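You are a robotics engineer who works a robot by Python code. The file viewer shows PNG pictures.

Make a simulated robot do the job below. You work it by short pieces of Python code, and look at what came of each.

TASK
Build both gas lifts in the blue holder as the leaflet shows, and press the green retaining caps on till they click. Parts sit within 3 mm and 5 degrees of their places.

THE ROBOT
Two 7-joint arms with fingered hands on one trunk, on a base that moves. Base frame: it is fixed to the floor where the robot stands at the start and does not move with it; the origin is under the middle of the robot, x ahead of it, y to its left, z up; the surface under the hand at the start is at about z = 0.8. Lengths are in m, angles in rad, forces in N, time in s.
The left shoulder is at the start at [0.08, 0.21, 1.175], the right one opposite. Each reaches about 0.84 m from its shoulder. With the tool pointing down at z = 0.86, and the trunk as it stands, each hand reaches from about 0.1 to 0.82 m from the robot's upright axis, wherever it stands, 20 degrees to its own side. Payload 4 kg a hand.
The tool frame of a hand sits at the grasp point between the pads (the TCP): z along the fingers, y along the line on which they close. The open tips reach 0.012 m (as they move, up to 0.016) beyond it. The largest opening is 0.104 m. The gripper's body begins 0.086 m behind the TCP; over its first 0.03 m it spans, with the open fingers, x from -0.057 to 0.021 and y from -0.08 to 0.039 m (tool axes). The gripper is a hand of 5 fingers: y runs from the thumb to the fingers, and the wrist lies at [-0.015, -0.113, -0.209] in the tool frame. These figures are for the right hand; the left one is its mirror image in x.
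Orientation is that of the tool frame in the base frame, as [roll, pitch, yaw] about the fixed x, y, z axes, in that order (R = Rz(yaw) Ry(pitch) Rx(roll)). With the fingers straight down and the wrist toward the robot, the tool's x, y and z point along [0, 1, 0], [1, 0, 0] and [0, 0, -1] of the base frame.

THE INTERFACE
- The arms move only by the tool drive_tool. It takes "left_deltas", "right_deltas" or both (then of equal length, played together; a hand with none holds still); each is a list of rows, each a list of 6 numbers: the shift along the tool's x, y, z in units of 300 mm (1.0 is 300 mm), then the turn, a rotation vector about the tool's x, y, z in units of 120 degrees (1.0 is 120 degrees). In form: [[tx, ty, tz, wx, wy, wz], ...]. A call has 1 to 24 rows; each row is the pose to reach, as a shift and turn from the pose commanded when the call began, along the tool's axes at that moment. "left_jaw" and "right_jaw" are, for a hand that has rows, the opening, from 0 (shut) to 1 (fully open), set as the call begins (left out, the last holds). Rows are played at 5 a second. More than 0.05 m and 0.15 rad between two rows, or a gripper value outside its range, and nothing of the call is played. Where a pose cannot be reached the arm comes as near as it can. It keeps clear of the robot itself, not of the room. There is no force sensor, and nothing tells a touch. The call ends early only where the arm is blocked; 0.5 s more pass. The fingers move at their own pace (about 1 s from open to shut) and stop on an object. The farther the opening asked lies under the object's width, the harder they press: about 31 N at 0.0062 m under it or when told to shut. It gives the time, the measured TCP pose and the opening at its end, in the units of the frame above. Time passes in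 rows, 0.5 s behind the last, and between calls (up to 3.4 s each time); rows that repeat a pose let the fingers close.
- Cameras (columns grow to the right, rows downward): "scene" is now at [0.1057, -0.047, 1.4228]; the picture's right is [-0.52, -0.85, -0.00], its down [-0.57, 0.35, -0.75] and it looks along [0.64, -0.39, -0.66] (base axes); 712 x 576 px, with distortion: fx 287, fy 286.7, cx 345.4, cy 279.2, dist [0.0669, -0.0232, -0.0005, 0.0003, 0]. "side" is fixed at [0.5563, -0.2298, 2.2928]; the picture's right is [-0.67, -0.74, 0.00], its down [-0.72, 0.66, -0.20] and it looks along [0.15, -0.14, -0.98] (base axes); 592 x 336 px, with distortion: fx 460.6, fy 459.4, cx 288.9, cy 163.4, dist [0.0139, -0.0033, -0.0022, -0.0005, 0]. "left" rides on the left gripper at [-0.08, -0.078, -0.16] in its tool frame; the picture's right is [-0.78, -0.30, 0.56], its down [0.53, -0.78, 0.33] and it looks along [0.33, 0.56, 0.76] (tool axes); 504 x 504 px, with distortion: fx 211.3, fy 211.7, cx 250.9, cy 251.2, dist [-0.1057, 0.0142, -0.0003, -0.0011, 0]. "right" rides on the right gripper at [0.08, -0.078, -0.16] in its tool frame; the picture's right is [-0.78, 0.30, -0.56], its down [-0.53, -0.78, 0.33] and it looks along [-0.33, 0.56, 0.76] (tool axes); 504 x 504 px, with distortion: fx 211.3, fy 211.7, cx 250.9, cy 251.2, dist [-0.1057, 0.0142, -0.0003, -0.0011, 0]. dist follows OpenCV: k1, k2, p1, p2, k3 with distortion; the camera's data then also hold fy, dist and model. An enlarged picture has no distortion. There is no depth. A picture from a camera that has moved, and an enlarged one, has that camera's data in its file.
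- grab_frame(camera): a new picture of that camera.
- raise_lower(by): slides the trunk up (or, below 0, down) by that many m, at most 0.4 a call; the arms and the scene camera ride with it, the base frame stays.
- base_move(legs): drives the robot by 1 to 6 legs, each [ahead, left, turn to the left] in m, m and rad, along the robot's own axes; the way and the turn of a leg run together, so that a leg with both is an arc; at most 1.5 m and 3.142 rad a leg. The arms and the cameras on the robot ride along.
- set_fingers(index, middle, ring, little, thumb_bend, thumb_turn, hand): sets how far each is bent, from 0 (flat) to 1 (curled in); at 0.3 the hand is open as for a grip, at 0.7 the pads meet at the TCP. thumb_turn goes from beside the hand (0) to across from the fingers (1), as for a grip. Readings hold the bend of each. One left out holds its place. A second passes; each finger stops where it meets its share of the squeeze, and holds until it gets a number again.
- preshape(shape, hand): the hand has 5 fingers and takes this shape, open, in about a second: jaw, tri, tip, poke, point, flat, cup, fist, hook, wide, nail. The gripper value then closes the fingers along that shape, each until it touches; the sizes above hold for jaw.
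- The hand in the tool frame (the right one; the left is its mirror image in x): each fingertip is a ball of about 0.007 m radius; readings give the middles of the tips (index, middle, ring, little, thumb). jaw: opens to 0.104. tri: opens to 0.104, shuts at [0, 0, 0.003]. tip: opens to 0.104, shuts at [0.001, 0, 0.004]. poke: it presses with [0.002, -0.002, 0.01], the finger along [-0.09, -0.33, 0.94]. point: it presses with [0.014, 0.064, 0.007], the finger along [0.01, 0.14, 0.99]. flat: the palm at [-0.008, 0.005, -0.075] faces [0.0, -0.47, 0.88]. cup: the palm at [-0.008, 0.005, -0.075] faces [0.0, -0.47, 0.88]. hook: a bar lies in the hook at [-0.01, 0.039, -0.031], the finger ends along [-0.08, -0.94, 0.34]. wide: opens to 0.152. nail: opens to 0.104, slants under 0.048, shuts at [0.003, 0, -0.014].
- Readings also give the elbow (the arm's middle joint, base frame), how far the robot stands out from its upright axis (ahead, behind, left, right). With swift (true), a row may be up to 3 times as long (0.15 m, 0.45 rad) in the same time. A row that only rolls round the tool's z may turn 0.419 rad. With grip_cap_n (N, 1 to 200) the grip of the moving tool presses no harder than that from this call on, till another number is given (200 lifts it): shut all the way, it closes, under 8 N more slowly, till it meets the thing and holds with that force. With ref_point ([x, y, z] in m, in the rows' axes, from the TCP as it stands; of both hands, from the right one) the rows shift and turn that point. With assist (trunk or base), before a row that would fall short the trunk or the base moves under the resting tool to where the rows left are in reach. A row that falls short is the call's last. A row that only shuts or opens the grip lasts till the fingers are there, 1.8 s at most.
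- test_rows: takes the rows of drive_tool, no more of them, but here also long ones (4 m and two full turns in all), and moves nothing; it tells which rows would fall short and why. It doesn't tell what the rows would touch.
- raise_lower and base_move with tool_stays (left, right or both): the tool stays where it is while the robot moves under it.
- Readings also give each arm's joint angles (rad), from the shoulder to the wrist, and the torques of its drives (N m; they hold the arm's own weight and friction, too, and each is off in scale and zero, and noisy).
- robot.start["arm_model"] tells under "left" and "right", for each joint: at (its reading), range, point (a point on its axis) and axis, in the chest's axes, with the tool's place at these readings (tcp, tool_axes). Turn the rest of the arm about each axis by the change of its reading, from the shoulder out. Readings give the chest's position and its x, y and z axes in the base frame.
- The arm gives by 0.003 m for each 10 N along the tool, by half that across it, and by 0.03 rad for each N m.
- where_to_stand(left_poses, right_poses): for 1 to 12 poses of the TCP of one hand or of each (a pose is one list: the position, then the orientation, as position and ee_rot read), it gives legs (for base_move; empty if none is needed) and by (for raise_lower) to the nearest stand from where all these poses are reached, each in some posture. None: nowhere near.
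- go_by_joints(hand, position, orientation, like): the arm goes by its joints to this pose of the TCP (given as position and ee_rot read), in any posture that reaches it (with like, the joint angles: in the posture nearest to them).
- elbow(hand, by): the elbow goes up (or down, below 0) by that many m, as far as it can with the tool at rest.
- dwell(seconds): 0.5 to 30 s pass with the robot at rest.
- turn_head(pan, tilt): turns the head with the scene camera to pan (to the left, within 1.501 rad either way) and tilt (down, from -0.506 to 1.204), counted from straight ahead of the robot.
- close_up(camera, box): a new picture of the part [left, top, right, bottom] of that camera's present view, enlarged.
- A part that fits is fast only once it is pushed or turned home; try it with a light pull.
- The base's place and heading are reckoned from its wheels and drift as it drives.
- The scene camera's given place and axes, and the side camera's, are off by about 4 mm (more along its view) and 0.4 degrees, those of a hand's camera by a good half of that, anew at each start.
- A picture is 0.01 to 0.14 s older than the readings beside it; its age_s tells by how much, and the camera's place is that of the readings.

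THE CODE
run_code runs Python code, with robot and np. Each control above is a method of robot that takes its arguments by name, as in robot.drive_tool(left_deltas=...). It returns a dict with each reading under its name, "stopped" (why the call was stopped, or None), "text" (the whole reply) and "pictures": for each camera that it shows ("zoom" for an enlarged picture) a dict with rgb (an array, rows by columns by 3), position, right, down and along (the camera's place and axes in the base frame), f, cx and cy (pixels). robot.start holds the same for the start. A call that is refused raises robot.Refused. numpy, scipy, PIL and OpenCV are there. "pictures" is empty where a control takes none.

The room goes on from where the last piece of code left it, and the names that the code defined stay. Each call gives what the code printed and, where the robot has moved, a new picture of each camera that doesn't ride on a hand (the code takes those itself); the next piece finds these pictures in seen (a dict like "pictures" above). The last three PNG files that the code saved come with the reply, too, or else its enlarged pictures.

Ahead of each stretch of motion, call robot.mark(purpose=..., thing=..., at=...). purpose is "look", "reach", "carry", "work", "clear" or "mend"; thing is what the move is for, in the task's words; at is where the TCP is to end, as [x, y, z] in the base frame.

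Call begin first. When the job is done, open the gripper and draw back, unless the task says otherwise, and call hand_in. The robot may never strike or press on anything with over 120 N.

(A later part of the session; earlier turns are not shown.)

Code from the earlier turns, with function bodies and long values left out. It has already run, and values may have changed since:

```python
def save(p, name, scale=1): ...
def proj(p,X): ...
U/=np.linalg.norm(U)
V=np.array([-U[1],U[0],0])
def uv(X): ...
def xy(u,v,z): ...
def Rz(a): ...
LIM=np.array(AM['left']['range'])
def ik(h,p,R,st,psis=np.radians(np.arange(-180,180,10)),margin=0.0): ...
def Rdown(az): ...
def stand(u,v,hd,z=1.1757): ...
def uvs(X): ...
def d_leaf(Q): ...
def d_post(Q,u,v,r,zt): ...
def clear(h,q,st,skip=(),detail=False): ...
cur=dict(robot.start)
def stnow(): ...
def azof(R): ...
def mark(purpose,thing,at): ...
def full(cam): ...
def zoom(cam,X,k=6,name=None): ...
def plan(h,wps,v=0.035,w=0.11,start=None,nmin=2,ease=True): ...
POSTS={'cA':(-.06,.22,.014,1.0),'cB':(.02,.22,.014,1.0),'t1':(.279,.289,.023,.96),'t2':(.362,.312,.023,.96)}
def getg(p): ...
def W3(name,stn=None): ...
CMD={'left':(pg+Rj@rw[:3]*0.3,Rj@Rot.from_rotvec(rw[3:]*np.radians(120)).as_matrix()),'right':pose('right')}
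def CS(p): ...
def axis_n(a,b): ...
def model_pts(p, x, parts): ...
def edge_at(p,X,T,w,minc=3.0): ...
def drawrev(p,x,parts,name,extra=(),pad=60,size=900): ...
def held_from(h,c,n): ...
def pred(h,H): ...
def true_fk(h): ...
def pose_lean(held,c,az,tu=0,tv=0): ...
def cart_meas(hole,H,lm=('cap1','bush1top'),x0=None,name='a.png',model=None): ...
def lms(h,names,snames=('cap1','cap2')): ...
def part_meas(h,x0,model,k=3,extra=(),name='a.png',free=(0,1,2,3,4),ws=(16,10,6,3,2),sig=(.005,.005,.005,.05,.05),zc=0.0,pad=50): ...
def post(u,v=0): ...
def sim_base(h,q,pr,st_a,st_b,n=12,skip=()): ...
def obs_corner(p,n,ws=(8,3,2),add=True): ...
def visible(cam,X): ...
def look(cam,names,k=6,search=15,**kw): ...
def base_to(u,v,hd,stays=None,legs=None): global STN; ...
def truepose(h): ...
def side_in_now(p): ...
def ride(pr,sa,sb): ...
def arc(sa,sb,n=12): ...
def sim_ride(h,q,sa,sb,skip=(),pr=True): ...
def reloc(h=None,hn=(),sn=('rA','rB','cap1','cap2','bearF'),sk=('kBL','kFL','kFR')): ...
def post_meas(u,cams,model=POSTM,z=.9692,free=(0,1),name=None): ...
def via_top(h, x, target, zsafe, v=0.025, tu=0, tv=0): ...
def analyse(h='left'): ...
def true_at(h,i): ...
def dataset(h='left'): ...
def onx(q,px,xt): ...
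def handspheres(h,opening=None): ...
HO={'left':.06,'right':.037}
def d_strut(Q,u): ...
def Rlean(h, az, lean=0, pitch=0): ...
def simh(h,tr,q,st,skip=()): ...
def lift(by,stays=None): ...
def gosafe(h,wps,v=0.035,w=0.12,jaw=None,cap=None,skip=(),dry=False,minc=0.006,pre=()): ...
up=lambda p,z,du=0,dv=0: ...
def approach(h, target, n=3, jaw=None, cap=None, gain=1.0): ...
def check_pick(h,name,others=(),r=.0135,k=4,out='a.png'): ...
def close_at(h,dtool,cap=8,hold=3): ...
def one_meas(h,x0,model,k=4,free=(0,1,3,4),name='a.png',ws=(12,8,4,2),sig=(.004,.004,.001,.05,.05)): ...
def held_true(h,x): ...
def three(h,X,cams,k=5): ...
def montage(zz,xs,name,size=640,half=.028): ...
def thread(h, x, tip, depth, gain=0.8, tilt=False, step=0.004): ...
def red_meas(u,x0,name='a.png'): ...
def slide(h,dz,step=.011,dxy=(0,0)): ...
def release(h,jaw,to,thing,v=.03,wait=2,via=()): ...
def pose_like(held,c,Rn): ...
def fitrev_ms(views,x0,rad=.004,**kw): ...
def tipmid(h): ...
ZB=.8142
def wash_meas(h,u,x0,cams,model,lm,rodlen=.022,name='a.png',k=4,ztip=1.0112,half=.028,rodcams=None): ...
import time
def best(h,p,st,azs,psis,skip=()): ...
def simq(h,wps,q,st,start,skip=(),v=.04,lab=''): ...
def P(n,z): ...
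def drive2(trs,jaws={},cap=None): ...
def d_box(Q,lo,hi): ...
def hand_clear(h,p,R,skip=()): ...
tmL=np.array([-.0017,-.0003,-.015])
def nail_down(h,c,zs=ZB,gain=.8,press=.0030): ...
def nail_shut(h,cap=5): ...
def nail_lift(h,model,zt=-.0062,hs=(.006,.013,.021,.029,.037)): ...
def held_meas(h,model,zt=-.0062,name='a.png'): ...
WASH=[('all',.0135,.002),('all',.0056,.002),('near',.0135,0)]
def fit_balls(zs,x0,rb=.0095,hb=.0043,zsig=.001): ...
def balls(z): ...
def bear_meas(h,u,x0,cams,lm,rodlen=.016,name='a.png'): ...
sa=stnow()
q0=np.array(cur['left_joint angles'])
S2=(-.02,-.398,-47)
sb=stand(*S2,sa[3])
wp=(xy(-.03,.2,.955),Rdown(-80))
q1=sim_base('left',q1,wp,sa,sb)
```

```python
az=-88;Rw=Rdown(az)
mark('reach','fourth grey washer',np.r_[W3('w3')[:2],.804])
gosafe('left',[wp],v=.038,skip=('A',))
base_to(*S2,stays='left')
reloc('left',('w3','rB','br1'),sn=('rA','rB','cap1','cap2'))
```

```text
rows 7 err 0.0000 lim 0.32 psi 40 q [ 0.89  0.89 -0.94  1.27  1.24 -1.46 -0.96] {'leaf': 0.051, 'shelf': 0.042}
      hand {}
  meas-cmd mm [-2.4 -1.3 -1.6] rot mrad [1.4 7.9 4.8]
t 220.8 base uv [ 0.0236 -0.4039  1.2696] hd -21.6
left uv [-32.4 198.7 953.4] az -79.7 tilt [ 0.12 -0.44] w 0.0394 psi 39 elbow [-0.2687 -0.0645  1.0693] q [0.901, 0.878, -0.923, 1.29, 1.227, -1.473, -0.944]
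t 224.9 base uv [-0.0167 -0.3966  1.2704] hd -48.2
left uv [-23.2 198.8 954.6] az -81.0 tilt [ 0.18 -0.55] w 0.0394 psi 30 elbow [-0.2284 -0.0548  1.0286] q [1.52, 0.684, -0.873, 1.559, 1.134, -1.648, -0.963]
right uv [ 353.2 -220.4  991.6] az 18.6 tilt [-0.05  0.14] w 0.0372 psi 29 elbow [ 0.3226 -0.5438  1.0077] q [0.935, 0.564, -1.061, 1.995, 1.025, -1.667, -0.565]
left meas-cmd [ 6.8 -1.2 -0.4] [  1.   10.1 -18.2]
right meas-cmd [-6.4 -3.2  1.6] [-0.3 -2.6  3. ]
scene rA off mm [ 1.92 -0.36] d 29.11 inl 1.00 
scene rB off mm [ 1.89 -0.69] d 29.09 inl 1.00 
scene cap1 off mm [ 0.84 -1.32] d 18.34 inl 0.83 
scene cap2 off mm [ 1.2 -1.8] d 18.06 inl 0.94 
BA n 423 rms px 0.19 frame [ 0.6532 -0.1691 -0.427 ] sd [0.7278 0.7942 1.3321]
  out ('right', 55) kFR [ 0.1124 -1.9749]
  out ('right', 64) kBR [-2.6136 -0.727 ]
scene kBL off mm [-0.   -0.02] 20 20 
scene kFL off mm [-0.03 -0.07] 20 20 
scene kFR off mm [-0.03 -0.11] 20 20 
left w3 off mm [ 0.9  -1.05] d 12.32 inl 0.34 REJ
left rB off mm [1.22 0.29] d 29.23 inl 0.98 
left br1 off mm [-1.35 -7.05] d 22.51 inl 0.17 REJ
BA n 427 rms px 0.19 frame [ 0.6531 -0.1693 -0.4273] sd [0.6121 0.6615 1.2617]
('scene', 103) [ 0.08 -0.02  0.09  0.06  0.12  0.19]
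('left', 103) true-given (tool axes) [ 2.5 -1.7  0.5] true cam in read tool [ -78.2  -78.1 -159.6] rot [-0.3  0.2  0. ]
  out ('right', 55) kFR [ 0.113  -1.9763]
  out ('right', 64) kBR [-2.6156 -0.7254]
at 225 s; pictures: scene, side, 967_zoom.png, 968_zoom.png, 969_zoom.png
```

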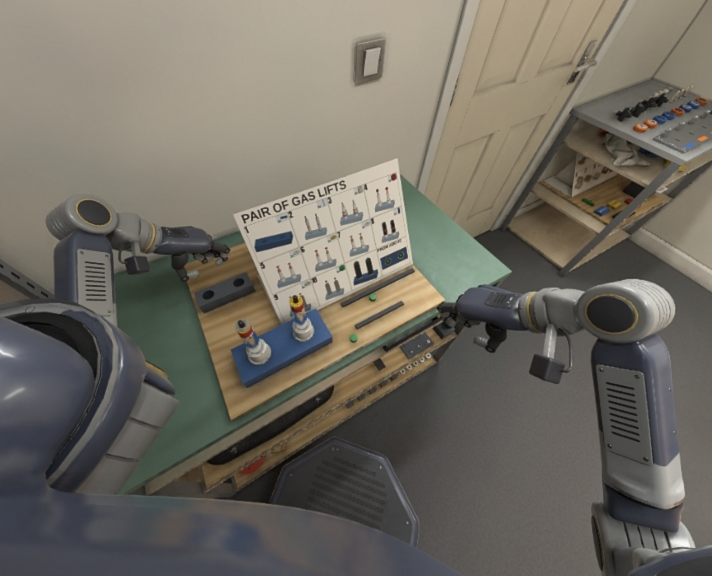

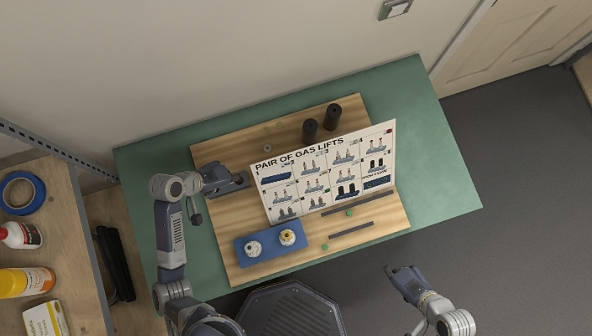

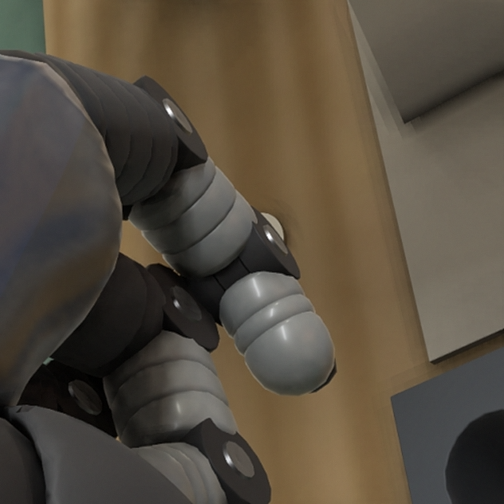

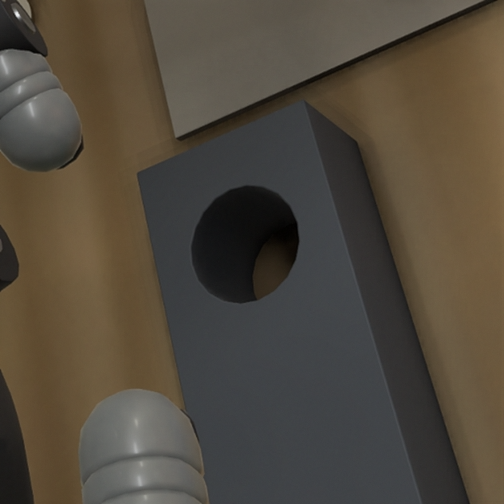

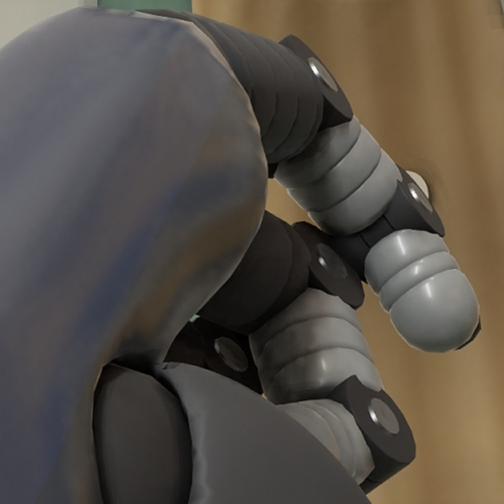

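```python
CMD['left']=(CMD['left'][0]+.0075*U-.0005*V,Rz(-.02)@CMD['left'][1])
CMD['right']=(CMD['right'][0]-.006*U-.001*V,Rz(.003)@CMD['right'][1])
pw=np.r_[W3('w3')[:2],ZB+.035]-Rw@tmL
gosafe('left',[(xy(-.005,.283,.91),Rw),(up(pw,.03,-.05,0.005),Rw),(pw,Rw)],v=.034)
d=check_pick('left','w3',('br1','br2','rB'),k=4)
```

```text
rows 10 err 0.0000 lim 0.37 psi 40 q [ 0.82  0.94 -0.81  0.58  1.27 -1.14 -1.3 ] {'leaf': 0.024, 't1': 0.067, 'A': 0.075}
      hand {'leaf': 24}
  meas-cmd mm [-0.8 -1.9 -1.3] rot mrad [2.5 7.6 1.4]
t 227.9 base uv [-0.0164 -0.3961  1.2704] hd -48.0
left uv [138.8 301.5 832.9] az -87.7 tilt [ 0.05 -0.46] w 0.0394 psi 39 elbow [-0.1133  0.0449  1.0783] q [0.817, 0.934, -0.799, 0.6, 1.257, -1.152, -1.283]
left w3 off mm [-1.02  0.5 ] d 10.90 inl 0.98 
br1 fail
left br2 off mm [0.88 0.6 ] d 11.30 inl 0.19 REJ
left rB off mm [-0.62  0.46] d 29.19 inl 0.61 
BA n 429 rms px 0.19 frame [ 0.6532 -0.1692 -0.4268] sd [0.5642 0.5919 1.1647]
('left', 104) true-given (tool axes) [ 2.1 -0.6 -0.2] true cam in read tool [ -78.3  -79.6 -160.1] rot [0.6 0.4 0.4]
  out ('right', 55) kFR [ 0.1094 -1.9811]
  out ('right', 64) kBR [-2.6036 -0.7194]
true [138.2 300.4 833.5] part in tool [ 1.4  1.3 17.9] tips [-0.0019, 0.0274, -0.014] [-0.0017, -0.0267, -0.0152]
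at 228 s; pictures: scene, side, a.png
```

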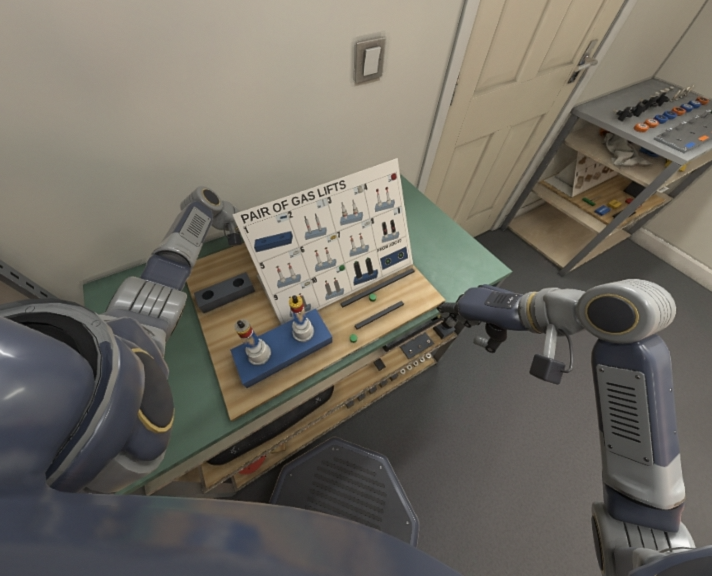

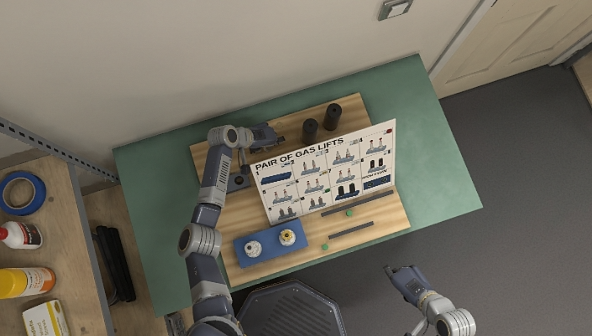

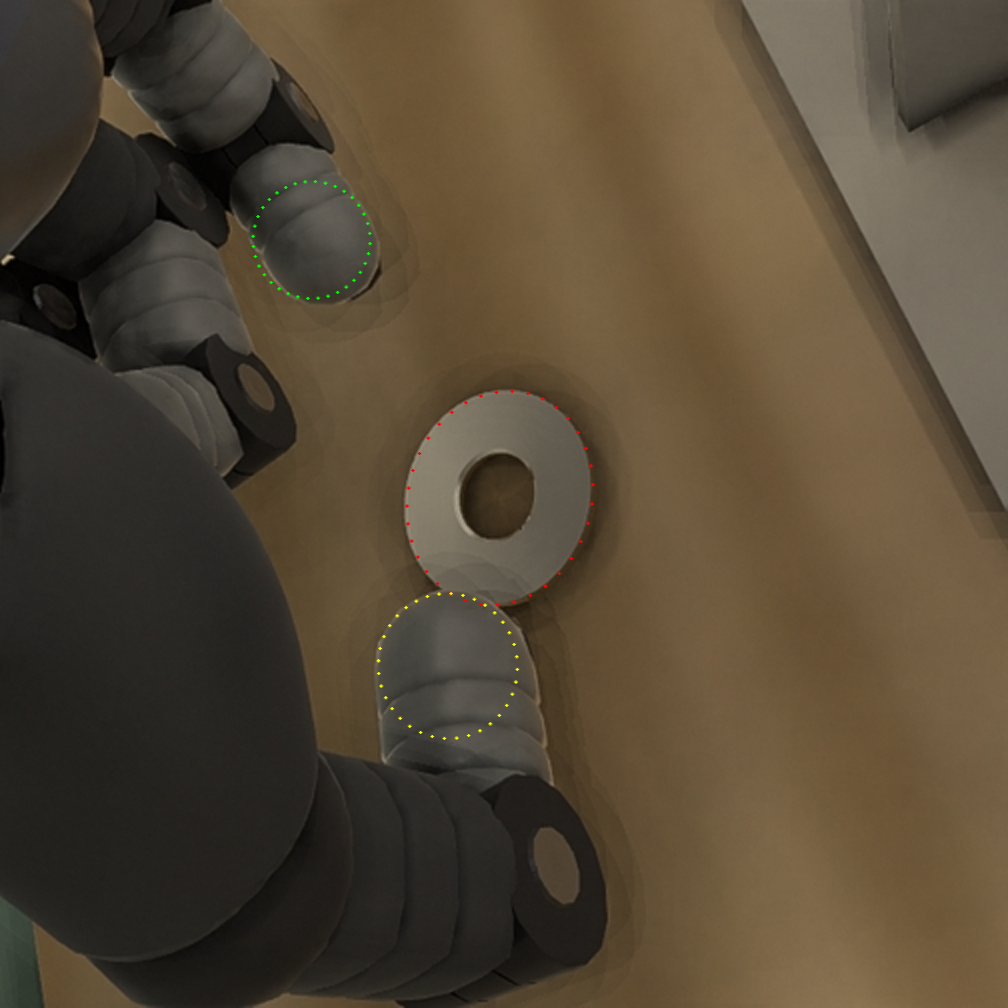

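```python
nail_down('left',W3('w3')-.001*U-.0003*V);nail_shut('left')
mark('carry','fourth grey washer',xy(.11,0,.99))
H=nail_lift('left',WASH,zt=-.0055,hs=(.006,.013,.021,.029))
save(full('left'),'b.png')
```

```text
shift [  0.6   3.6 -26. ]
  meas-cmd mm [ 2.3 -1.4  2.7] rot mrad [-0.8 10.1 -1.6]
[-0.0019, 0.0256, -0.0143] [-0.0017, -0.0267, -0.0152]
  meas-cmd mm [ 2.  -1.4  2.5] rot mrad [0.6 8.4 0.4]
t 230.5 base uv [-0.0164 -0.3962  1.2702] hd -48.0
left uv [142.5 304.8 807.7] az -87.8 tilt [ 0.17 -0.45] w 0.0198 psi 39 elbow [-0.0963  0.0539  1.083 ] q [0.744, 0.955, -0.759, 0.436, 1.293, -1.094, -1.391]
[-0.0037, 0.0167, -0.0143] [-0.0024, -0.0199, -0.0141]
  meas-cmd mm [ 0.8 -2.3 -1.1] rot mrad [3.2 9.5 0.4]
t 231.7 base uv [-0.0164 -0.3962  1.2691] hd -48.0
left uv [141.3 303.9 833.1] az -87.8 tilt [ 0.06 -0.57] w 0.0178 psi 38 elbow [-0.1077  0.0499  1.0834] q [0.796, 0.944, -0.778, 0.572, 1.25, -1.15, -1.293]
[-0.0024, 0.0161, -0.0132] [-0.003, -0.019, -0.0146]
rev [140.37 298.9  838.37] tilt deg [ 2.   -0.65] inl 80 of 150
in tool [-5.  -1.1 -5.2]
at 232 s; pictures: scene, side, a.png, b.png
```

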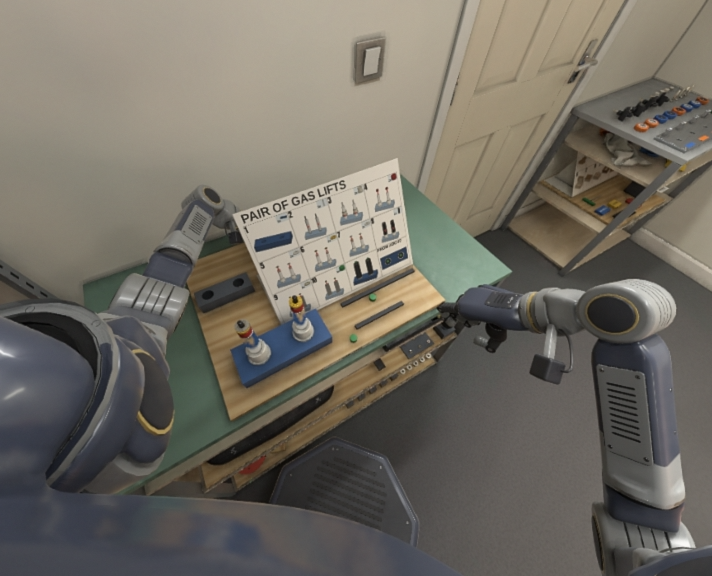

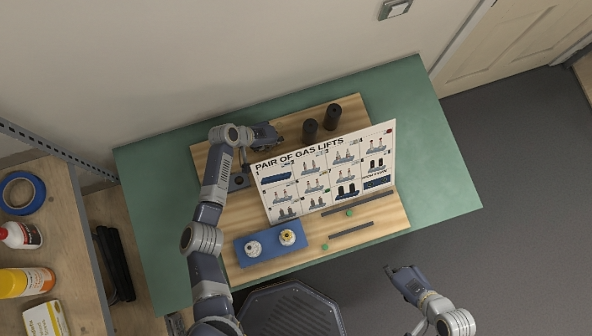

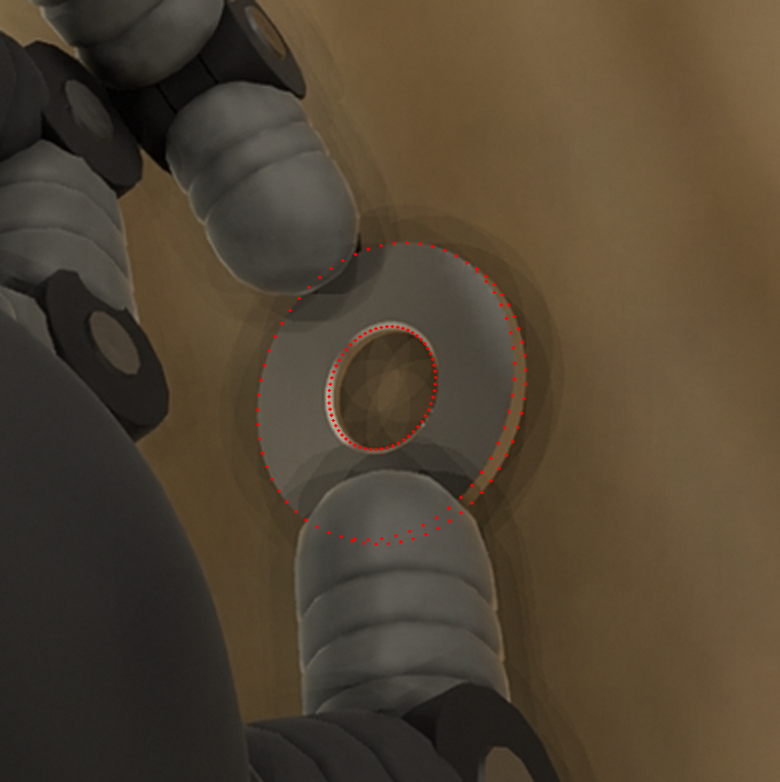

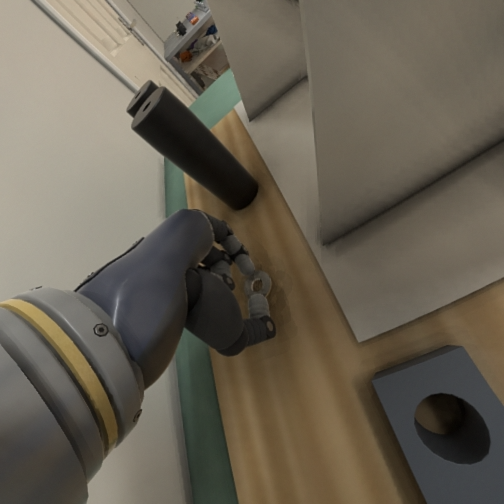

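```python
z=zoom('left',np.r_[W3('t1')[:2],.885],2.6);getg(z);q=CS(z)
def silr(q,c,hs,r0=.024,w=6):
    out=[]
    for h_ in hs:
        X,T=model_pts(q,np.r_[c[:2],h_,0,0],[('sil',r0,-.002,.002,3)]);e,nr,ok=edge_at(q,X,T,w,2.0)
        d=((e-proj(q,X))*nr).sum(1);cen=proj(q,np.c_[np.tile(c[:2],(len(X),1)),X[:,2]]);sg=np.sign(((proj(q,X)-cen)*nr).sum(1));rp=abs(((proj(q,X)-cen)*nr).sum(1))
        out.append((h_,np.round(r0*(rp+d*sg)/rp*1000,2)[ok]))
    return out
for a in silr(q,W3('t1'),np.arange(.82,.957,.015)):print('%.3f'%a[0],a[1])
drawrev(q,np.r_[W3('t1')[:2],ZB,0,0],[('sil',.024,0,.143,20),('near',.024,0),('all',.0055,.1432),('all',.0225,.1432)],'a.png')
```

```text
0.820 [24.45 24.42 24.29 24.08 24.21 24.27]
0.835 [24.48 24.43 24.49 24.53 24.62 24.63]
0.850 [24.47 24.37 24.33 24.8  24.8  24.79]
0.865 [24.46 24.47 24.51 24.51 24.58 24.6 ]
0.880 [24.57 24.6  24.63 24.97 24.97 24.95]
0.895 [24.65 24.63 24.62 24.99 24.83 24.8 ]
0.910 [24.61 24.61 24.67 24.77 24.74 24.71]
0.925 [24.65 24.58 24.56 25.03 25.04 25.04]
0.940 [24.05 23.9  23.77 24.38 24.26 24.15]
0.955 [23.05 22.94 23.5  23.38 22.65]
at 232 s; pictures: a.png
```

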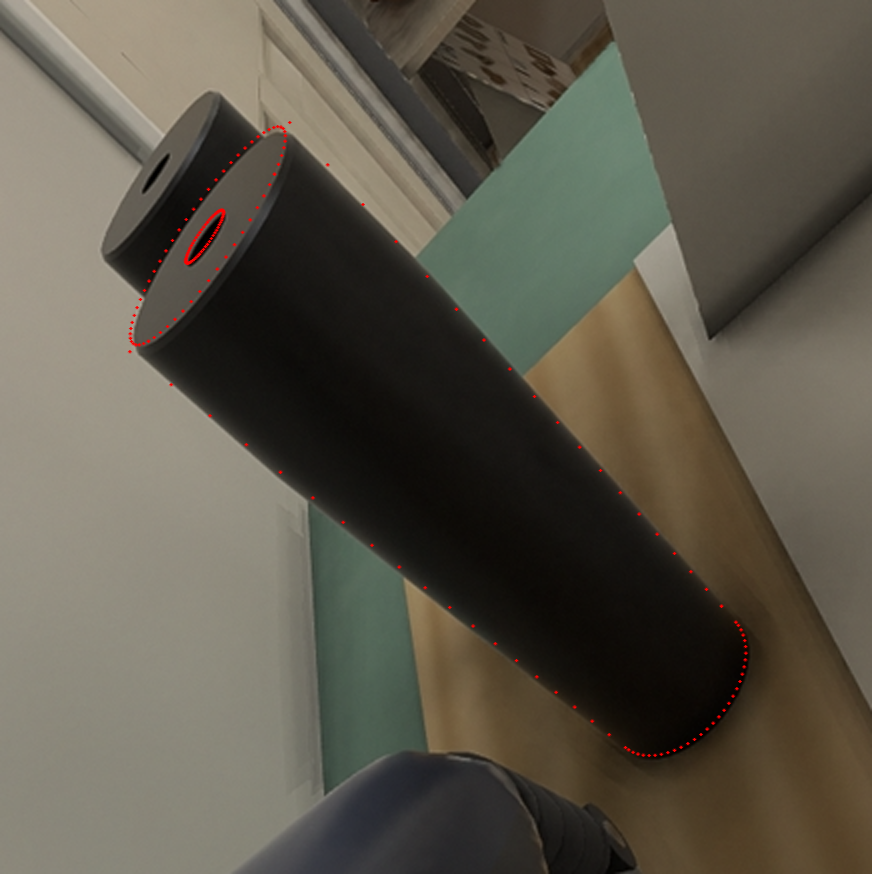

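```python
H=(np.array([-.0042,-.0003,-.0058]),np.array([0,0,-1.]))
pe,Re=pose_lean(H,xy(.1095,.0003,1.0195),-88)
gosafe('left',[(up(pw,.03,-.05,0.008),Rw),(xy(-.008,.283,.915),Rw),(xy(-.012,.15,.975),Re),(xy(.07,.06,1.014),Re),(pe,Re)],v=.034,skip=('B',))
LM2={'left':['kFL','kFR','kBR','cap1'],'right':['cap1','kFR','kFL','cap2'],'scene':['cap1','kFR','kFL']}
x,xr,zz=wash_meas('left',.11,pred('left',H),('left','right','scene'),WASH,LM2,rodlen=.015)
```

```text
rows 17 err 0.0000 lim 0.18 psi 23 q [ 1.33  0.45 -1.06  2.23  0.92 -1.8  -0.4 ] {'leaf': 0.027, 'A': 0.044}
      hand {'leaf': 27}
  meas-cmd mm [ 2.1 -0.6  0.6] rot mrad [-0.2 14.1  4.9]
t 236.1 base uv [-0.0164 -0.3962  1.2692] hd -48.0
left uv [ 111.8    3.9 1014.3] az -87.7 tilt [ 0.35 -0.73] w 0.0177 psi 24 elbow [-0.1822 -0.081   1.0009] q [1.332, 0.475, -1.091, 2.225, 0.939, -1.768, -0.361]
left kFL off mm [-0.85 -0.02] 19 14 
left kFR off mm [-0.79  0.01] 18 20 
left kBR no edges
left cap1 off mm [-0.89 -0.33] d 17.89 inl 0.79 
right cap1 off mm [1.28 0.14] d 18.47 inl 0.87 
right kFR off mm [1.09 0.42] 20 20 
right kFL off mm [0.75 0.26] 19 20 
right cap2 off mm [1.45 0.5 ] d 18.56 inl 0.88 
scene cap1 off mm [ 0.12 -0.16] d 18.28 inl 0.83 
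scene kFR off mm [ 0.03 -0.25] 20 20 
scene kFL off mm [-0.01 -0.17] 20 20 
BA n 439 rms px 0.19 frame [ 0.6531 -0.1692 -0.4268] sd [0.468  0.4775 1.0296]
  out ('right', 55) kFR [ 0.1223 -1.969 ]
  out ('right', 64) kBR [-2.5981 -0.7265]
rev [ 109.15   -1.4  1019.44] tilt deg [-0.57 -0.5 ] inl 213 of 450
rev [ 109.49    0.76 1011.2 ] tilt deg [0. 0.] inl 90 of 264
at 236 s; pictures: scene, side, a.png
```

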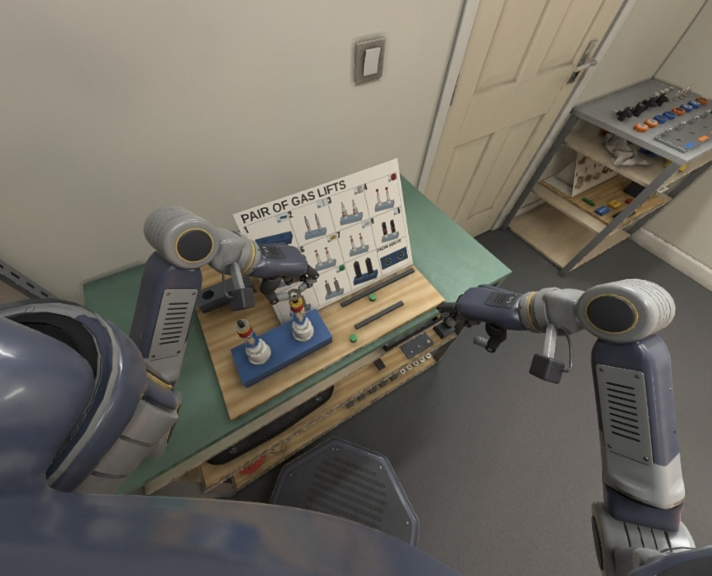

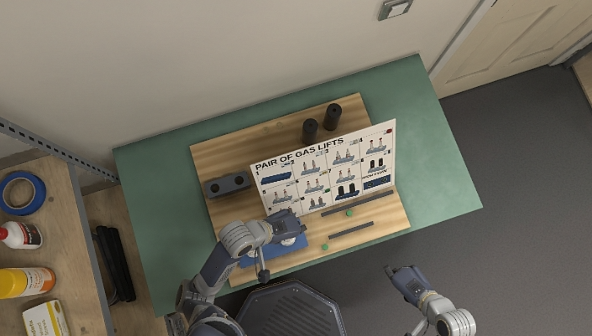

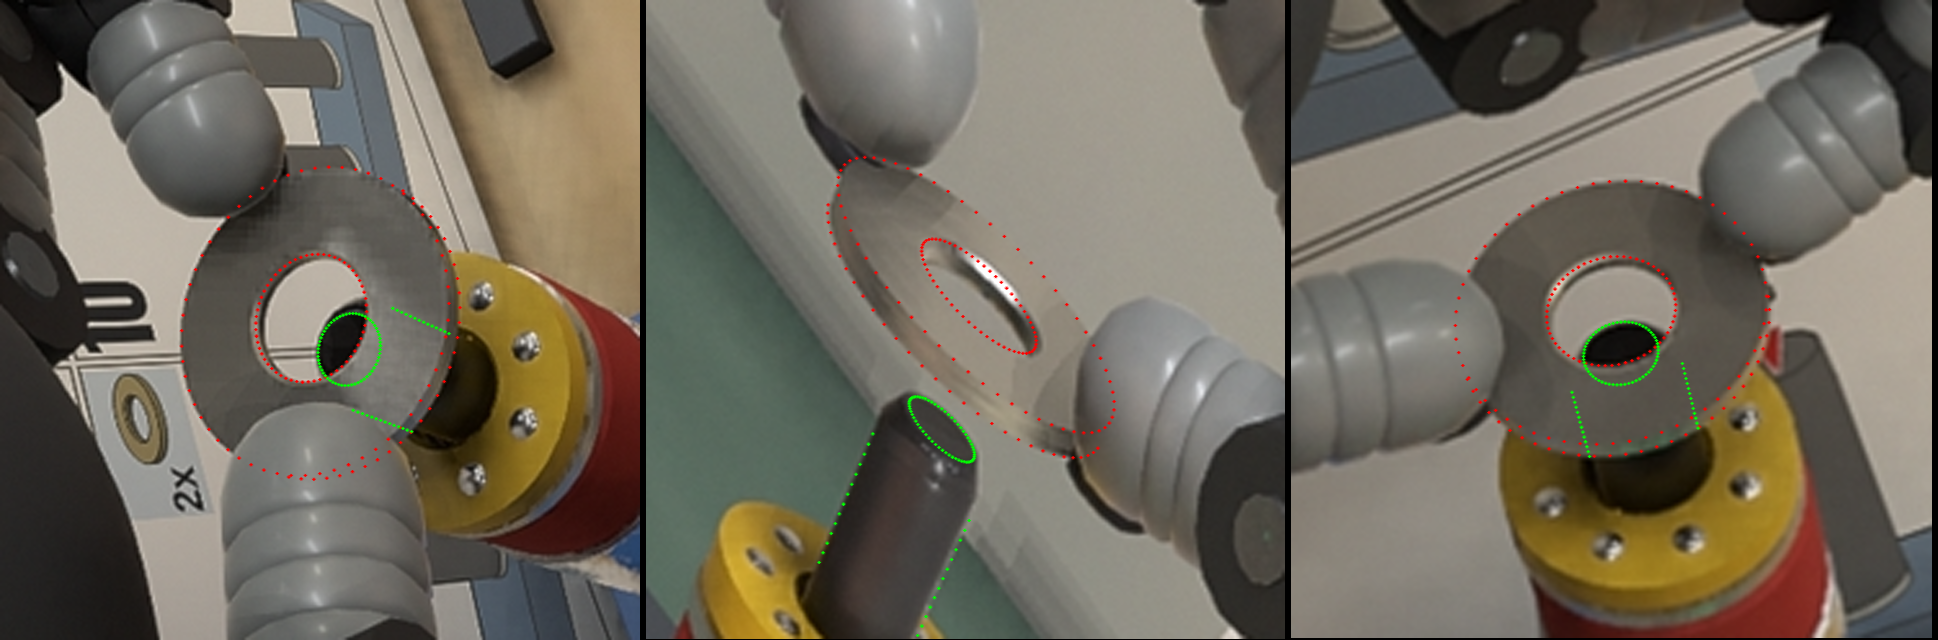

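```python
H=held_from('left',x[:3],axis_n(*x[3:]));LM2['left']=['kFL','kFR','cap1']
thread('left',x,xr[:3],.0145,gain=.7,step=.005)
x,xr,zz=wash_meas('left',.11,pred('left',H),('left','right','scene'),WASH,LM2,rodlen=.01)
```

```text
meas-cmd mm [-0.1 -0.7  2.4] rot mrad [-1.5 13.6  3.9]
t 237.4 base uv [-0.0165 -0.3961  1.2692] hd -48.0
left uv [109.7   5.5 993.4] az -87.8 tilt [ 0.4  -0.67] w 0.0177 psi 21 elbow [-0.1745 -0.1115  0.9882] q [1.405, 0.382, -1.15, 2.201, 0.867, -1.747, -0.466]
left kFL off mm [0.29 0.27] 19 14 
left kFR off mm [-0.34  0.47] 18 20 
left cap1 off mm [-0.4   0.28] d 17.82 inl 0.79 
right cap1 off mm [1.11 0.33] d 18.45 inl 0.86 
right kFR off mm [0.92 0.59] 20 20 
right kFL off mm [0.59 0.42] 19 20 
right cap2 off mm [1.31 0.68] d 18.53 inl 0.89 
scene cap1 off mm [-0.05 -0.09] d 18.32 inl 0.82 
scene kFR off mm [-0.13 -0.21] 20 20 
scene kFL off mm [-0.14 -0.13] 20 20 
BA n 449 rms px 0.19 frame [ 0.6531 -0.1693 -0.4267] sd [0.4267 0.4318 0.9839]
  out ('right', 55) kFR [ 0.134  -1.9638]
  out ('right', 64) kBR [-2.5922 -0.7312]
rev [108.49   0.73 998.68] tilt deg [-0.73 -0.25] inl 174 of 450
rev [ 109.23    0.88 1011.2 ] tilt deg [0. 0.] inl 142 of 264
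at 237 s; pictures: scene, side, a.png
```

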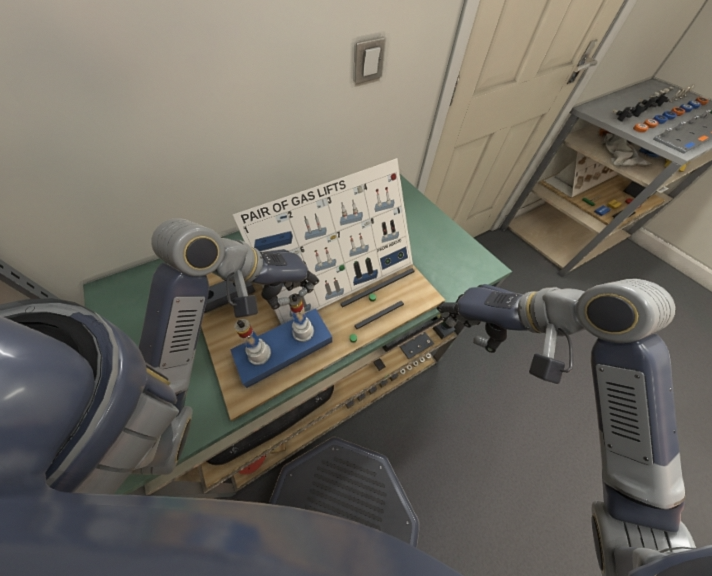

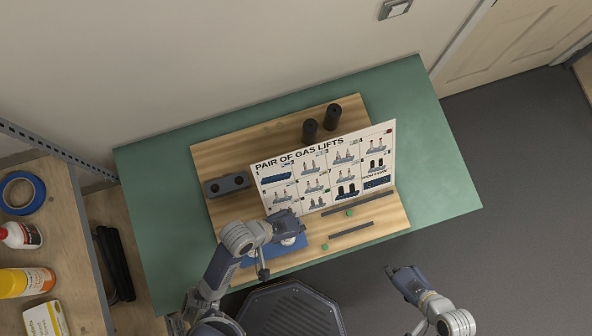

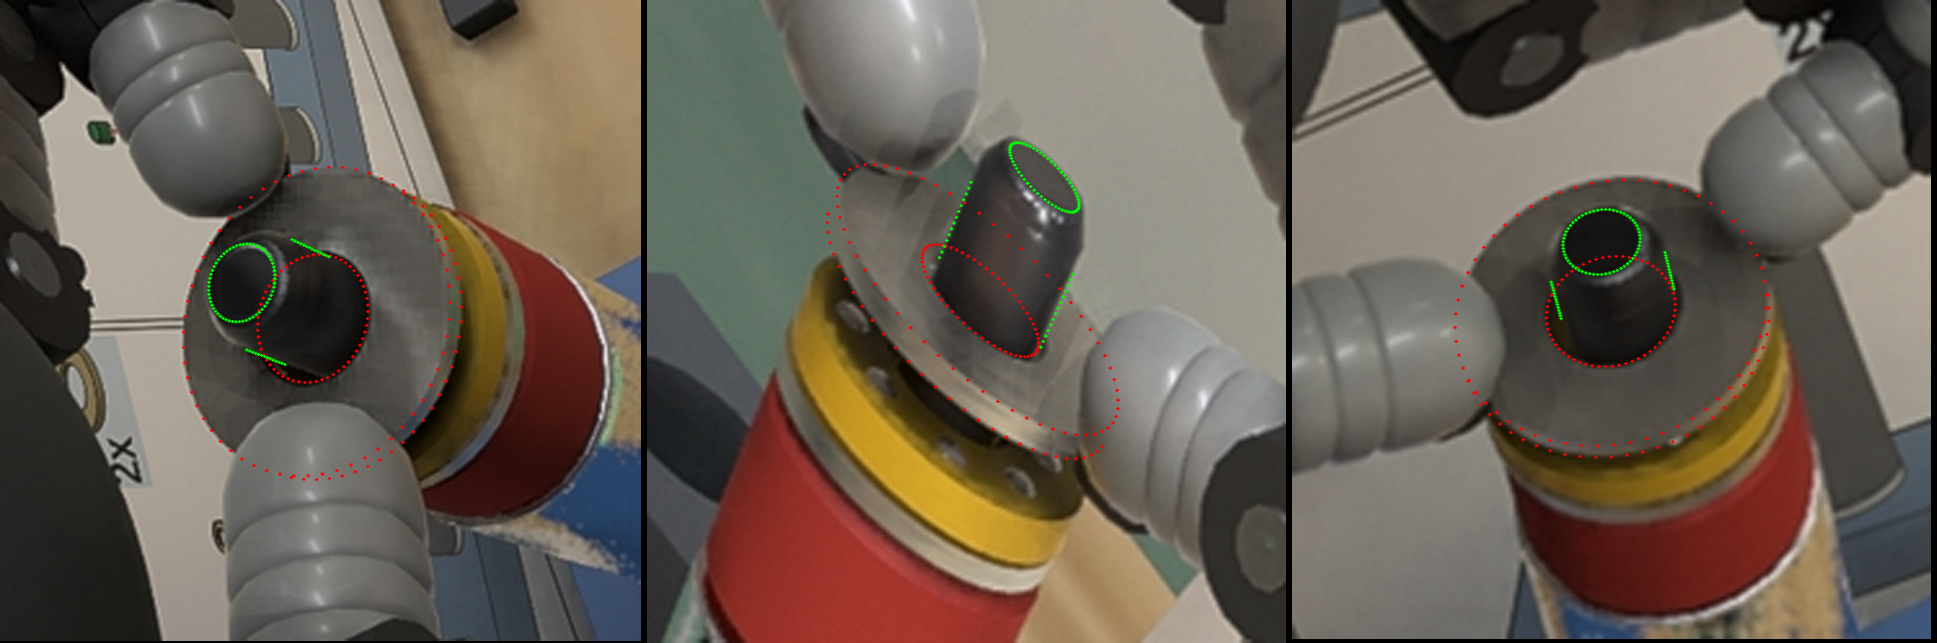

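```python
print([ (k,v) for k,v in robot.start.items() if 'trunk' in k.lower() or 'lift' in k.lower() or 'chest' in k.lower()]);print([k for k in cur])
HO['right']=.07
for n in('t1','t2'):
    print(n)
    for lean in(0,10,20,30):
        print(' ',lean,' '.join('%d:%d(%s)'%(az,min(D.values())*1000,min(D,key=D.get)) for az in range(30,131,15) for D in[hand_clear('right',P(n,.938),Rlean('right',az,lean),(n,) if n=='t2' else('t1','t2'))]))
```

```text
[('trunk travel left (down, up)', [-0.55, 0.29]), ('chest position', [0.0029, 0.0007, 1.1757]), ('chest axes', [[1.0, 0.0, -0.0024], [0.0, 1.0, 0.0018], [0.0024, -0.0018, 1.0]])]
['stopped', 'text', 'clock', 'left_position', 'left_ee_rot', 'left_grip_width', 'left_shape', 'left_bend', 'left_fingertips', 'left_joint angles', 'left_joint torques', 'left_elbow', 'right_position', 'right_ee_rot', 'right_grip_width', 'right_shape', 'right_bend', 'right_fingertips', 'right_joint angles', 'right_joint torques', 'right_elbow', 'trunk travel left (down, up)', 'robot x, y, heading', 'stands out', 'chest position', 'chest axes', 'head pan, tilt', 'pictures', 'arm_model', "left joints allow a turn about the tool's z of", "right joints allow a turn about the tool's z of", 'cut short']
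t1
  0 30:-13(leaf) 45:0(leaf) 60:11(leaf) 75:3(leaf) 90:0(leaf) 105:12(leaf) 120:35(leaf)
  10 30:-4(leaf) 45:13(leaf) 60:11(leaf) 75:14(leaf) 90:24(leaf) 105:39(wall) 120:17(wall)
  20 30:1(leaf) 45:20(leaf) 60:25(leaf) 75:36(leaf) 90:32(wall) 105:6(wall) 120:-12(wall)
  30 30:0(leaf) 45:31(leaf) 60:44(leaf) 75:34(wall) 90:0(wall) 105:-24(wall) 120:-39(wall)
t2
  0 30:0(leaf) 45:1(leaf) 60:0(leaf) 75:1(leaf) 90:6(t1) 105:6(t1) 120:4(t1)
  10 30:13(leaf) 45:14(leaf) 60:17(leaf) 75:14(t1) 90:7(t1) 105:6(t1) 120:-5(wall)
  20 30:16(leaf) 45:30(leaf) 60:25(t1) 75:16(t1) 90:8(t1) 105:-16(wall) 120:-35(wall)
  30 30:25(leaf) 45:36(t1) 60:25(t1) 75:10(wall) 90:-22(wall) 105:-47(wall) 120:-63(wall)
at 237 s; pictures: none, as the robot has not moved
```

```python
def bestR(h,p,Rs,st,psis,skip=()):
    b=(-1,None,None)
    for key,R in Rs:
        for ps,q,m in ik(h,p,R,st,np.radians(psis),0.1):
            if abs(q[2])>2.4 or q[1]<-.3:continue
            sc=min(m/.4,(LIM[3,1]-q[3])/.3,(q[3]-.03)/.45,1)
            if sc<=b[0]:continue
            sc=min(sc,clear(h,q,st,skip)/.03)
            if sc>b[0]:b=(sc,key,round(np.degrees(ps)))
    return b
def RL(azs,lean=28):return [(a,Rlean('right',a,lean)) for a in azs]
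res=[];t=time.time()
for u in(.2,.27,.34,.41,.48):
  for hd in(20,30,40,50):
    for z_ in(1.27,1.33,1.39,1.45):
        st=stand(u,-.398,hd,z_);ps=[30,45,60]
        r_=[bestR('right',P('t2',.938),RL([42,50]),st,ps,('t2',)),bestR('right',P('t1',.938),RL([45,55,65]),st,ps,('t1','t2'))]
        if min(a[0] for a in r_)<.4:continue
        r_+=[bestR('right',P('t2',1.225),RL([45,60]),st,ps)]
        r_+=[bestR('right',xy(k,0,zz_),RL([50,70,90]),st,ps,('A','B')) for k in(0,.11) for zz_ in(1.16,.98)]
        res.append((min(a[0] for a in r_),u,hd,z_,r_))
print(time.time()-t)
for r_ in sorted(res,key=lambda a:(-round(a[0],2),a[1]))[:20]:print('%.2f'%r_[0],r_[1:4],[('%.2f'%a[0],a[1],a[2]) for a in r_[4]])
```

```text
0.5568797588348389
0.66 (0.41, 50, 1.39) [('0.91', 42, 60), ('0.66', 55, 60), ('1.00', 45, 45), ('1.00', 50, 30), ('1.00', 50, 30), ('1.00', 50, 30), ('1.00', 50, 30)]
0.66 (0.48, 50, 1.39) [('1.00', 42, 60), ('0.66', 55, 60), ('1.00', 45, 30), ('1.00', 50, 30), ('1.00', 50, 30), ('1.00', 50, 30), ('1.00', 50, 30)]
0.65 (0.48, 50, 1.33) [('1.00', 42, 60), ('0.65', 65, 60), ('1.00', 45, 45), ('1.00', 50, 30), ('1.00', 50, 30), ('1.00', 50, 30), ('1.00', 50, 30)]
0.63 (0.34, 50, 1.39) [('0.71', 42, 60), ('0.63', 55, 60), ('1.00', 45, 45), ('1.00', 50, 30), ('1.00', 50, 30), ('1.00', 50, 30), ('1.00', 70, 60)]
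0.59 (0.34, 40, 1.33) [('0.73', 50, 60), ('0.59', 65, 60), ('1.00', 45, 45), ('1.00', 50, 30), ('1.00', 50, 30), ('1.00', 50, 45), ('1.00', 50, 30)]
0.58 (0.34, 40, 1.39) [('0.79', 42, 60), ('0.58', 55, 45), ('1.00', 45, 45), ('1.00', 50, 30), ('1.00', 50, 30), ('1.00', 50, 30), ('1.00', 50, 30)]
0.53 (0.27, 40, 1.33) [('0.53', 50, 60), ('0.53', 65, 60), ('1.00', 45, 60), ('1.00', 50, 30), ('1.00', 50, 30), ('1.00', 50, 45), ('1.00', 70, 30)]
0.49 (0.41, 50, 1.33) [('0.96', 50, 60), ('0.49', 65, 60), ('1.00', 45, 45), ('1.00', 50, 30), ('1.00', 50, 30), ('1.00', 50, 45), ('1.00', 50, 30)]
0.48 (0.27, 50, 1.39) [('0.48', 42, 45), ('0.68', 55, 60), ('0.86', 45, 45), ('1.00', 50, 30), ('1.00', 50, 45), ('1.00', 90, 45), ('0.88', 90, 30)]
0.46 (0.34, 50, 1.33) [('0.60', 50, 60), ('0.46', 65, 60), ('0.93', 45, 60), ('1.00', 50, 30), ('1.00', 50, 30), ('1.00', 50, 45), ('1.00', 70, 30)]
0.44 (0.27, 50, 1.33) [('0.44', 50, 60), ('0.49', 65, 60), ('0.75', 45, 60), ('1.00', 50, 45), ('1.00', 50, 30), ('1.00', 70, 45), ('1.00', 90, 30)]
0.41 (0.48, 40, 1.39) [('0.81', 42, 30), ('0.41', 45, 60), ('1.00', 45, 30), ('1.00', 50, 30), ('1.00', 50, 30), ('1.00', 50, 30), ('1.00', 50, 30)]
at 237 s; pictures: none, as the robot has not moved
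```

```python
def bestC(h,p,Rs,st,psis,skip=(),qmin=.3):
    b=(-1,None,None)
    for key,R,hc in Rs:
        if hc<=b[0]:continue
        for ps,q,m in ik(h,p,R,st,np.radians(psis),0.25):
            if abs(q[2])>2.4 or q[1]<-.3 or q[3]<qmin:continue
            sc=min(hc,clear(h,q,st,skip))
            if sc>b[0]:b=(sc,key,round(np.degrees(ps)))
    return b
RS={}
for n in('t1','t2'):
    sk=('t2',) if n=='t2' else('t1','t2');L=[]
    for az in range(35,121,10):
        for lean in(5,10,15,20,25,30):
            R=Rlean('right',az,lean);hc=min(hand_clear('right',P(n,.94),R,sk).values())
            if hc>.015:L.append(((az,lean),R,hc))
    RS[n]=sorted(L,key=lambda a:-a[2])
for ps in([42],[60],[80]):
    res=[]
    for u in(.27,.34,.41,.48,.55):
      for hd in(35,45,55,65):
        for z_ in(1.33,1.37,1.41,1.45):
            st=stand(u,-.398,hd,z_);r_=[bestC('right',P('t2',.94),RS['t2'],st,ps,('t2',)),bestC('right',P('t1',.94),RS['t1'],st,ps,('t1','t2'))]
            res.append((min(a[0] for a in r_),u,hd,z_,r_))
    for r_ in sorted(res,key=lambda a:-a[0])[:6]:print('%.0f'%(r_[0]*1000),r_[1:4],[('%.0f'%(a[0]*1000),a[1],a[2]) for a in r_[4]])
```

```text
31 (0.55, 65, 1.33) [('31', (45, 30), 42), ('31', (95, 10), 42)]
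30 (0.48, 55, 1.41) [('33', (45, 30), 42), ('30', (65, 20), 42)]
30 (0.55, 65, 1.41) [('36', (45, 30), 42), ('30', (65, 20), 42)]
29 (0.48, 65, 1.41) [('30', (45, 30), 42), ('29', (65, 20), 42)]
29 (0.48, 55, 1.33) [('29', (55, 30), 42), ('31', (95, 10), 42)]
29 (0.48, 65, 1.37) [('29', (55, 30), 42), ('35', (85, 15), 42)]
35 (0.55, 65, 1.33) [('36', (45, 30), 60), ('35', (85, 15), 60)]
35 (0.48, 55, 1.33) [('36', (45, 30), 60), ('35', (85, 15), 60)]
34 (0.48, 65, 1.37) [('34', (45, 30), 60), ('37', (75, 20), 60)]
32 (0.41, 65, 1.45) [('32', (45, 20), 60), ('32', (55, 25), 60)]
32 (0.48, 65, 1.33) [('32', (45, 30), 60), ('35', (95, 15), 60)]
31 (0.55, 65, 1.37) [('36', (45, 30), 60), ('31', (65, 25), 60)]
36 (0.41, 55, 1.37) [('36', (45, 30), 80), ('38', (75, 20), 80)]
36 (0.41, 65, 1.41) [('36', (45, 30), 80), ('41', (65, 25), 80)]
36 (0.48, 55, 1.37) [('36', (45, 30), 80), ('39', (65, 25), 80)]
36 (0.48, 65, 1.37) [('36', (45, 30), 80), ('38', (75, 20), 80)]
36 (0.55, 65, 1.37) [('36', (45, 30), 80), ('40', (65, 25), 80)]
36 (0.41, 55, 1.33) [('36', (45, 30), 80), ('38', (75, 20), 80)]
at 237 s; pictures: none, as the robot has not moved
```

```python
def tube_clear(tr,skip=(),top=.018):
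    D={}
    for p,R in tr:
        Q=uvs(p+np.outer(np.linspace(top-.005,top-.138,12),[0,0,1.]))
        d={'leaf':d_leaf(Q).min()-.026}
        for k,o in POSTS.items():
            if k not in skip:d[k]=d_post(Q,*o).min()-.026
        for k in d:D[k]=min(D.get(k,9),d[k])
    return {k:round(v*1000) for k,v in D.items() if v<.06}
def simT(wps,q,st,e,skip,lab):
    print('     tube',tube_clear(plan('right',wps,.04,start=e),skip));return simq('right',wps,q,st,e,skip,lab=lab)
sa=stnow()
for S in[(.48,-.398,55,1.40),(.48,-.398,55,1.37),(.44,-.398,52,1.39)]:
    sb=stand(*S);print(S);e=ride(CMD['right'],sa,sb);q=np.array(cur['right_joint angles']);print(np.round(uv(e[0]),3),azof(e[1]))
    for n,az,ln,ut,azp in(('t2',46,29,0,60),('t1',65,20,.11,65)):
        sk=('t2',) if n=='t2' else('t1','t2');Rg=Rlean('right',az,ln);Rp=Rlean('right',azp,ln);c=P(n,.94)
        q,e=simq('right',[(xy(.29,.10,1.14),Rlean('right',75,ln*.7)),(up(c,.2,0,-.04),Rg),(up(c,.1),Rg),(up(c,.04),Rg)],q,sb,e,sk,lab='to '+n)
        q,e=simq('right',[(c,Rg)],q,sb,e,sk,lab='down');print(q)
        q,e=simT([(up(c,.15),Rg),(up(c,.285,-.03,-.03),Rg),(xy(.2,.13,1.225),Rp),(xy(ut,0,1.16),Rp)],q,sb,e,sk,'carry')
        q,e=simq('right',[(xy(ut,0,.985),Rp)],q,sb,e,('A','B'),lab='on');print(q)
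        q,e=simq('right',[(xy(ut,0,1.05),Rp)],q,sb,e,('A','B'),lab='off')
```

```text
(0.48, -0.398, 55, 1.4)
[ 0.222 -0.078  1.121] 121.8157905754044
   to t2 rows 20 err 0.000 lim j5 0.29 psi 24 {'leaf': 47, 't1': 41, 'hleaf': 48, 'ht1': 41}
   down rows 3 err 0.000 lim j3 0.43 psi 24 {'leaf': 25, 't1': 35, 'hleaf': 48, 'ht1': 35}
[ 1.0686  0.8428 -0.4994  0.468   1.2297 -1.1383 -0.8326]
     tube {'leaf': -3, 't1': 37, 'B': 51, 'A': 2}
   carry rows 21 err 0.000 lim j5 0.38 psi 36 {'leaf': 37, 't1': 36, 'ht1': 36}
   on rows 6 err 0.000 lim j5 0.87 psi 34 {}
[ 0.3715  0.68   -0.885   1.0376  0.819  -0.7702  0.3052]
   off rows 4 err 0.000 lim j3 1.04 psi 34 {}
   to t1 rows 18 err 0.000 lim j5 0.35 psi 33 {'leaf': 46, 'B': 47, 'A': 43, 'hleaf': 46, 'hB': 47, 'hA': 43}
   down rows 3 err 0.000 lim j3 0.36 psi 33 {'leaf': 27, 'hleaf': 30}
[ 0.8656  0.929  -0.6469  0.3919  1.2977 -1.1087 -0.9814]
     tube {'leaf': 1, 'B': 2}
   carry rows 17 err 0.000 lim j5 0.44 psi 37 {'leaf': 41}
   on rows 6 err 0.000 lim j5 0.66 psi 29 {}
[ 0.822   0.4762 -1.1396  1.4636  0.6587 -0.9791  0.1985]
   off rows 4 err 0.000 lim j5 0.86 psi 32 {}
(0.48, -0.398, 55, 1.37)
[ 0.222 -0.078  1.091] 121.8157905754044
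   to t2 rows 20 err 0.000 lim j5 0.25 psi 24 {'leaf': 39, 't1': 41, 'hleaf': 48, 'ht1': 41}
   down rows 3 err 0.000 lim j3 0.58 psi 24 {'leaf': 18, 't1': 35, 'hleaf': 48, 'ht1': 35}
[ 1.1064  0.8248 -0.5109  0.6116  1.1835 -1.1985 -0.7245]
     tube {'leaf': -3, 't1': 37, 'B': 51, 'A': 2}
   carry rows 21 err 0.000 lim j5 0.33 psi 36 {'leaf': 29, 't1': 36, 'ht1': 36}
   on rows 6 err 0.000 lim j5 0.81 psi 34 {}
[ 0.3902  0.7029 -0.8833  1.1172  0.7925 -0.8478  0.3648]
   off rows 4 err 0.000 lim j5 1.00 psi 34 {}
   to t1 rows 18 err 0.000 lim j5 0.31 psi 33 {'leaf': 40, 'B': 47, 'A': 43, 'hleaf': 46, 'hB': 47, 'hA': 43}
   down rows 3 err 0.000 lim j3 0.51 psi 33 {'leaf': 15, 'hleaf': 30}
[ 0.9155  0.9151 -0.6644  0.5412  1.2499 -1.1673 -0.8697]
     tube {'leaf': 1, 'B': 2}
   carry rows 17 err 0.000 lim j5 0.39 psi 39 {'leaf': 30}
   on rows 6 err 0.000 lim j5 0.60 psi 31 {}
[ 0.8181  0.5187 -1.1305  1.5331  0.6662 -1.0545  0.2551]
   off rows 4 err 0.000 lim j5 0.79 psi 34 {}
(0.44, -0.398, 52, 1.39)
[ 0.199 -0.065  1.111] 118.8157905754044
   to t2 rows 19 err 0.000 lim j5 0.23 psi 25 {'leaf': 42, 't1': 41, 'hleaf': 50, 'ht1': 41}
   down rows 3 err 0.000 lim j3 0.45 psi 25 {'leaf': 20, 't1': 35, 'hleaf': 48, 'ht1': 35}
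[ 1.0815  0.8532 -0.515   0.4887  1.2327 -1.1923 -0.8464]
     tube {'leaf': -3, 't1': 37, 'B': 51, 'A': 2}
   carry rows 21 err 0.000 lim j5 0.33 psi 35 {'leaf': 32, 't1': 36, 'ht1': 36}
   on rows 6 err 0.000 lim j5 0.81 psi 32 {}
[ 0.4403  0.6209 -0.9263  1.1793  0.793  -0.8383  0.3058]
   off rows 4 err 0.000 lim j5 1.01 psi 33 {}
   to t1 rows 18 err 0.000 lim j5 0.30 psi 34 {'leaf': 46, 'B': 47, 'A': 43, 'hleaf': 46, 'hB': 47, 'hA': 43}
   down rows 3 err 0.000 lim j3 0.44 psi 34 {'leaf': 22, 'hleaf': 30}
[ 0.9017  0.9116 -0.6765  0.4735  1.2902 -1.1642 -0.9706]
     tube {'leaf': 1, 'B': 2}
   carry rows 17 err 0.000 lim j5 0.39 psi 37 {'leaf': 36}
   on rows 6 err 0.000 lim j5 0.61 psi 27 {}
[ 0.9176  0.4214 -1.188   1.567   0.6617 -1.0483  0.1372]
   off rows 4 err 0.000 lim j5 0.80 psi 30 {}
at 237 s; pictures: none, as the robot has not moved
```

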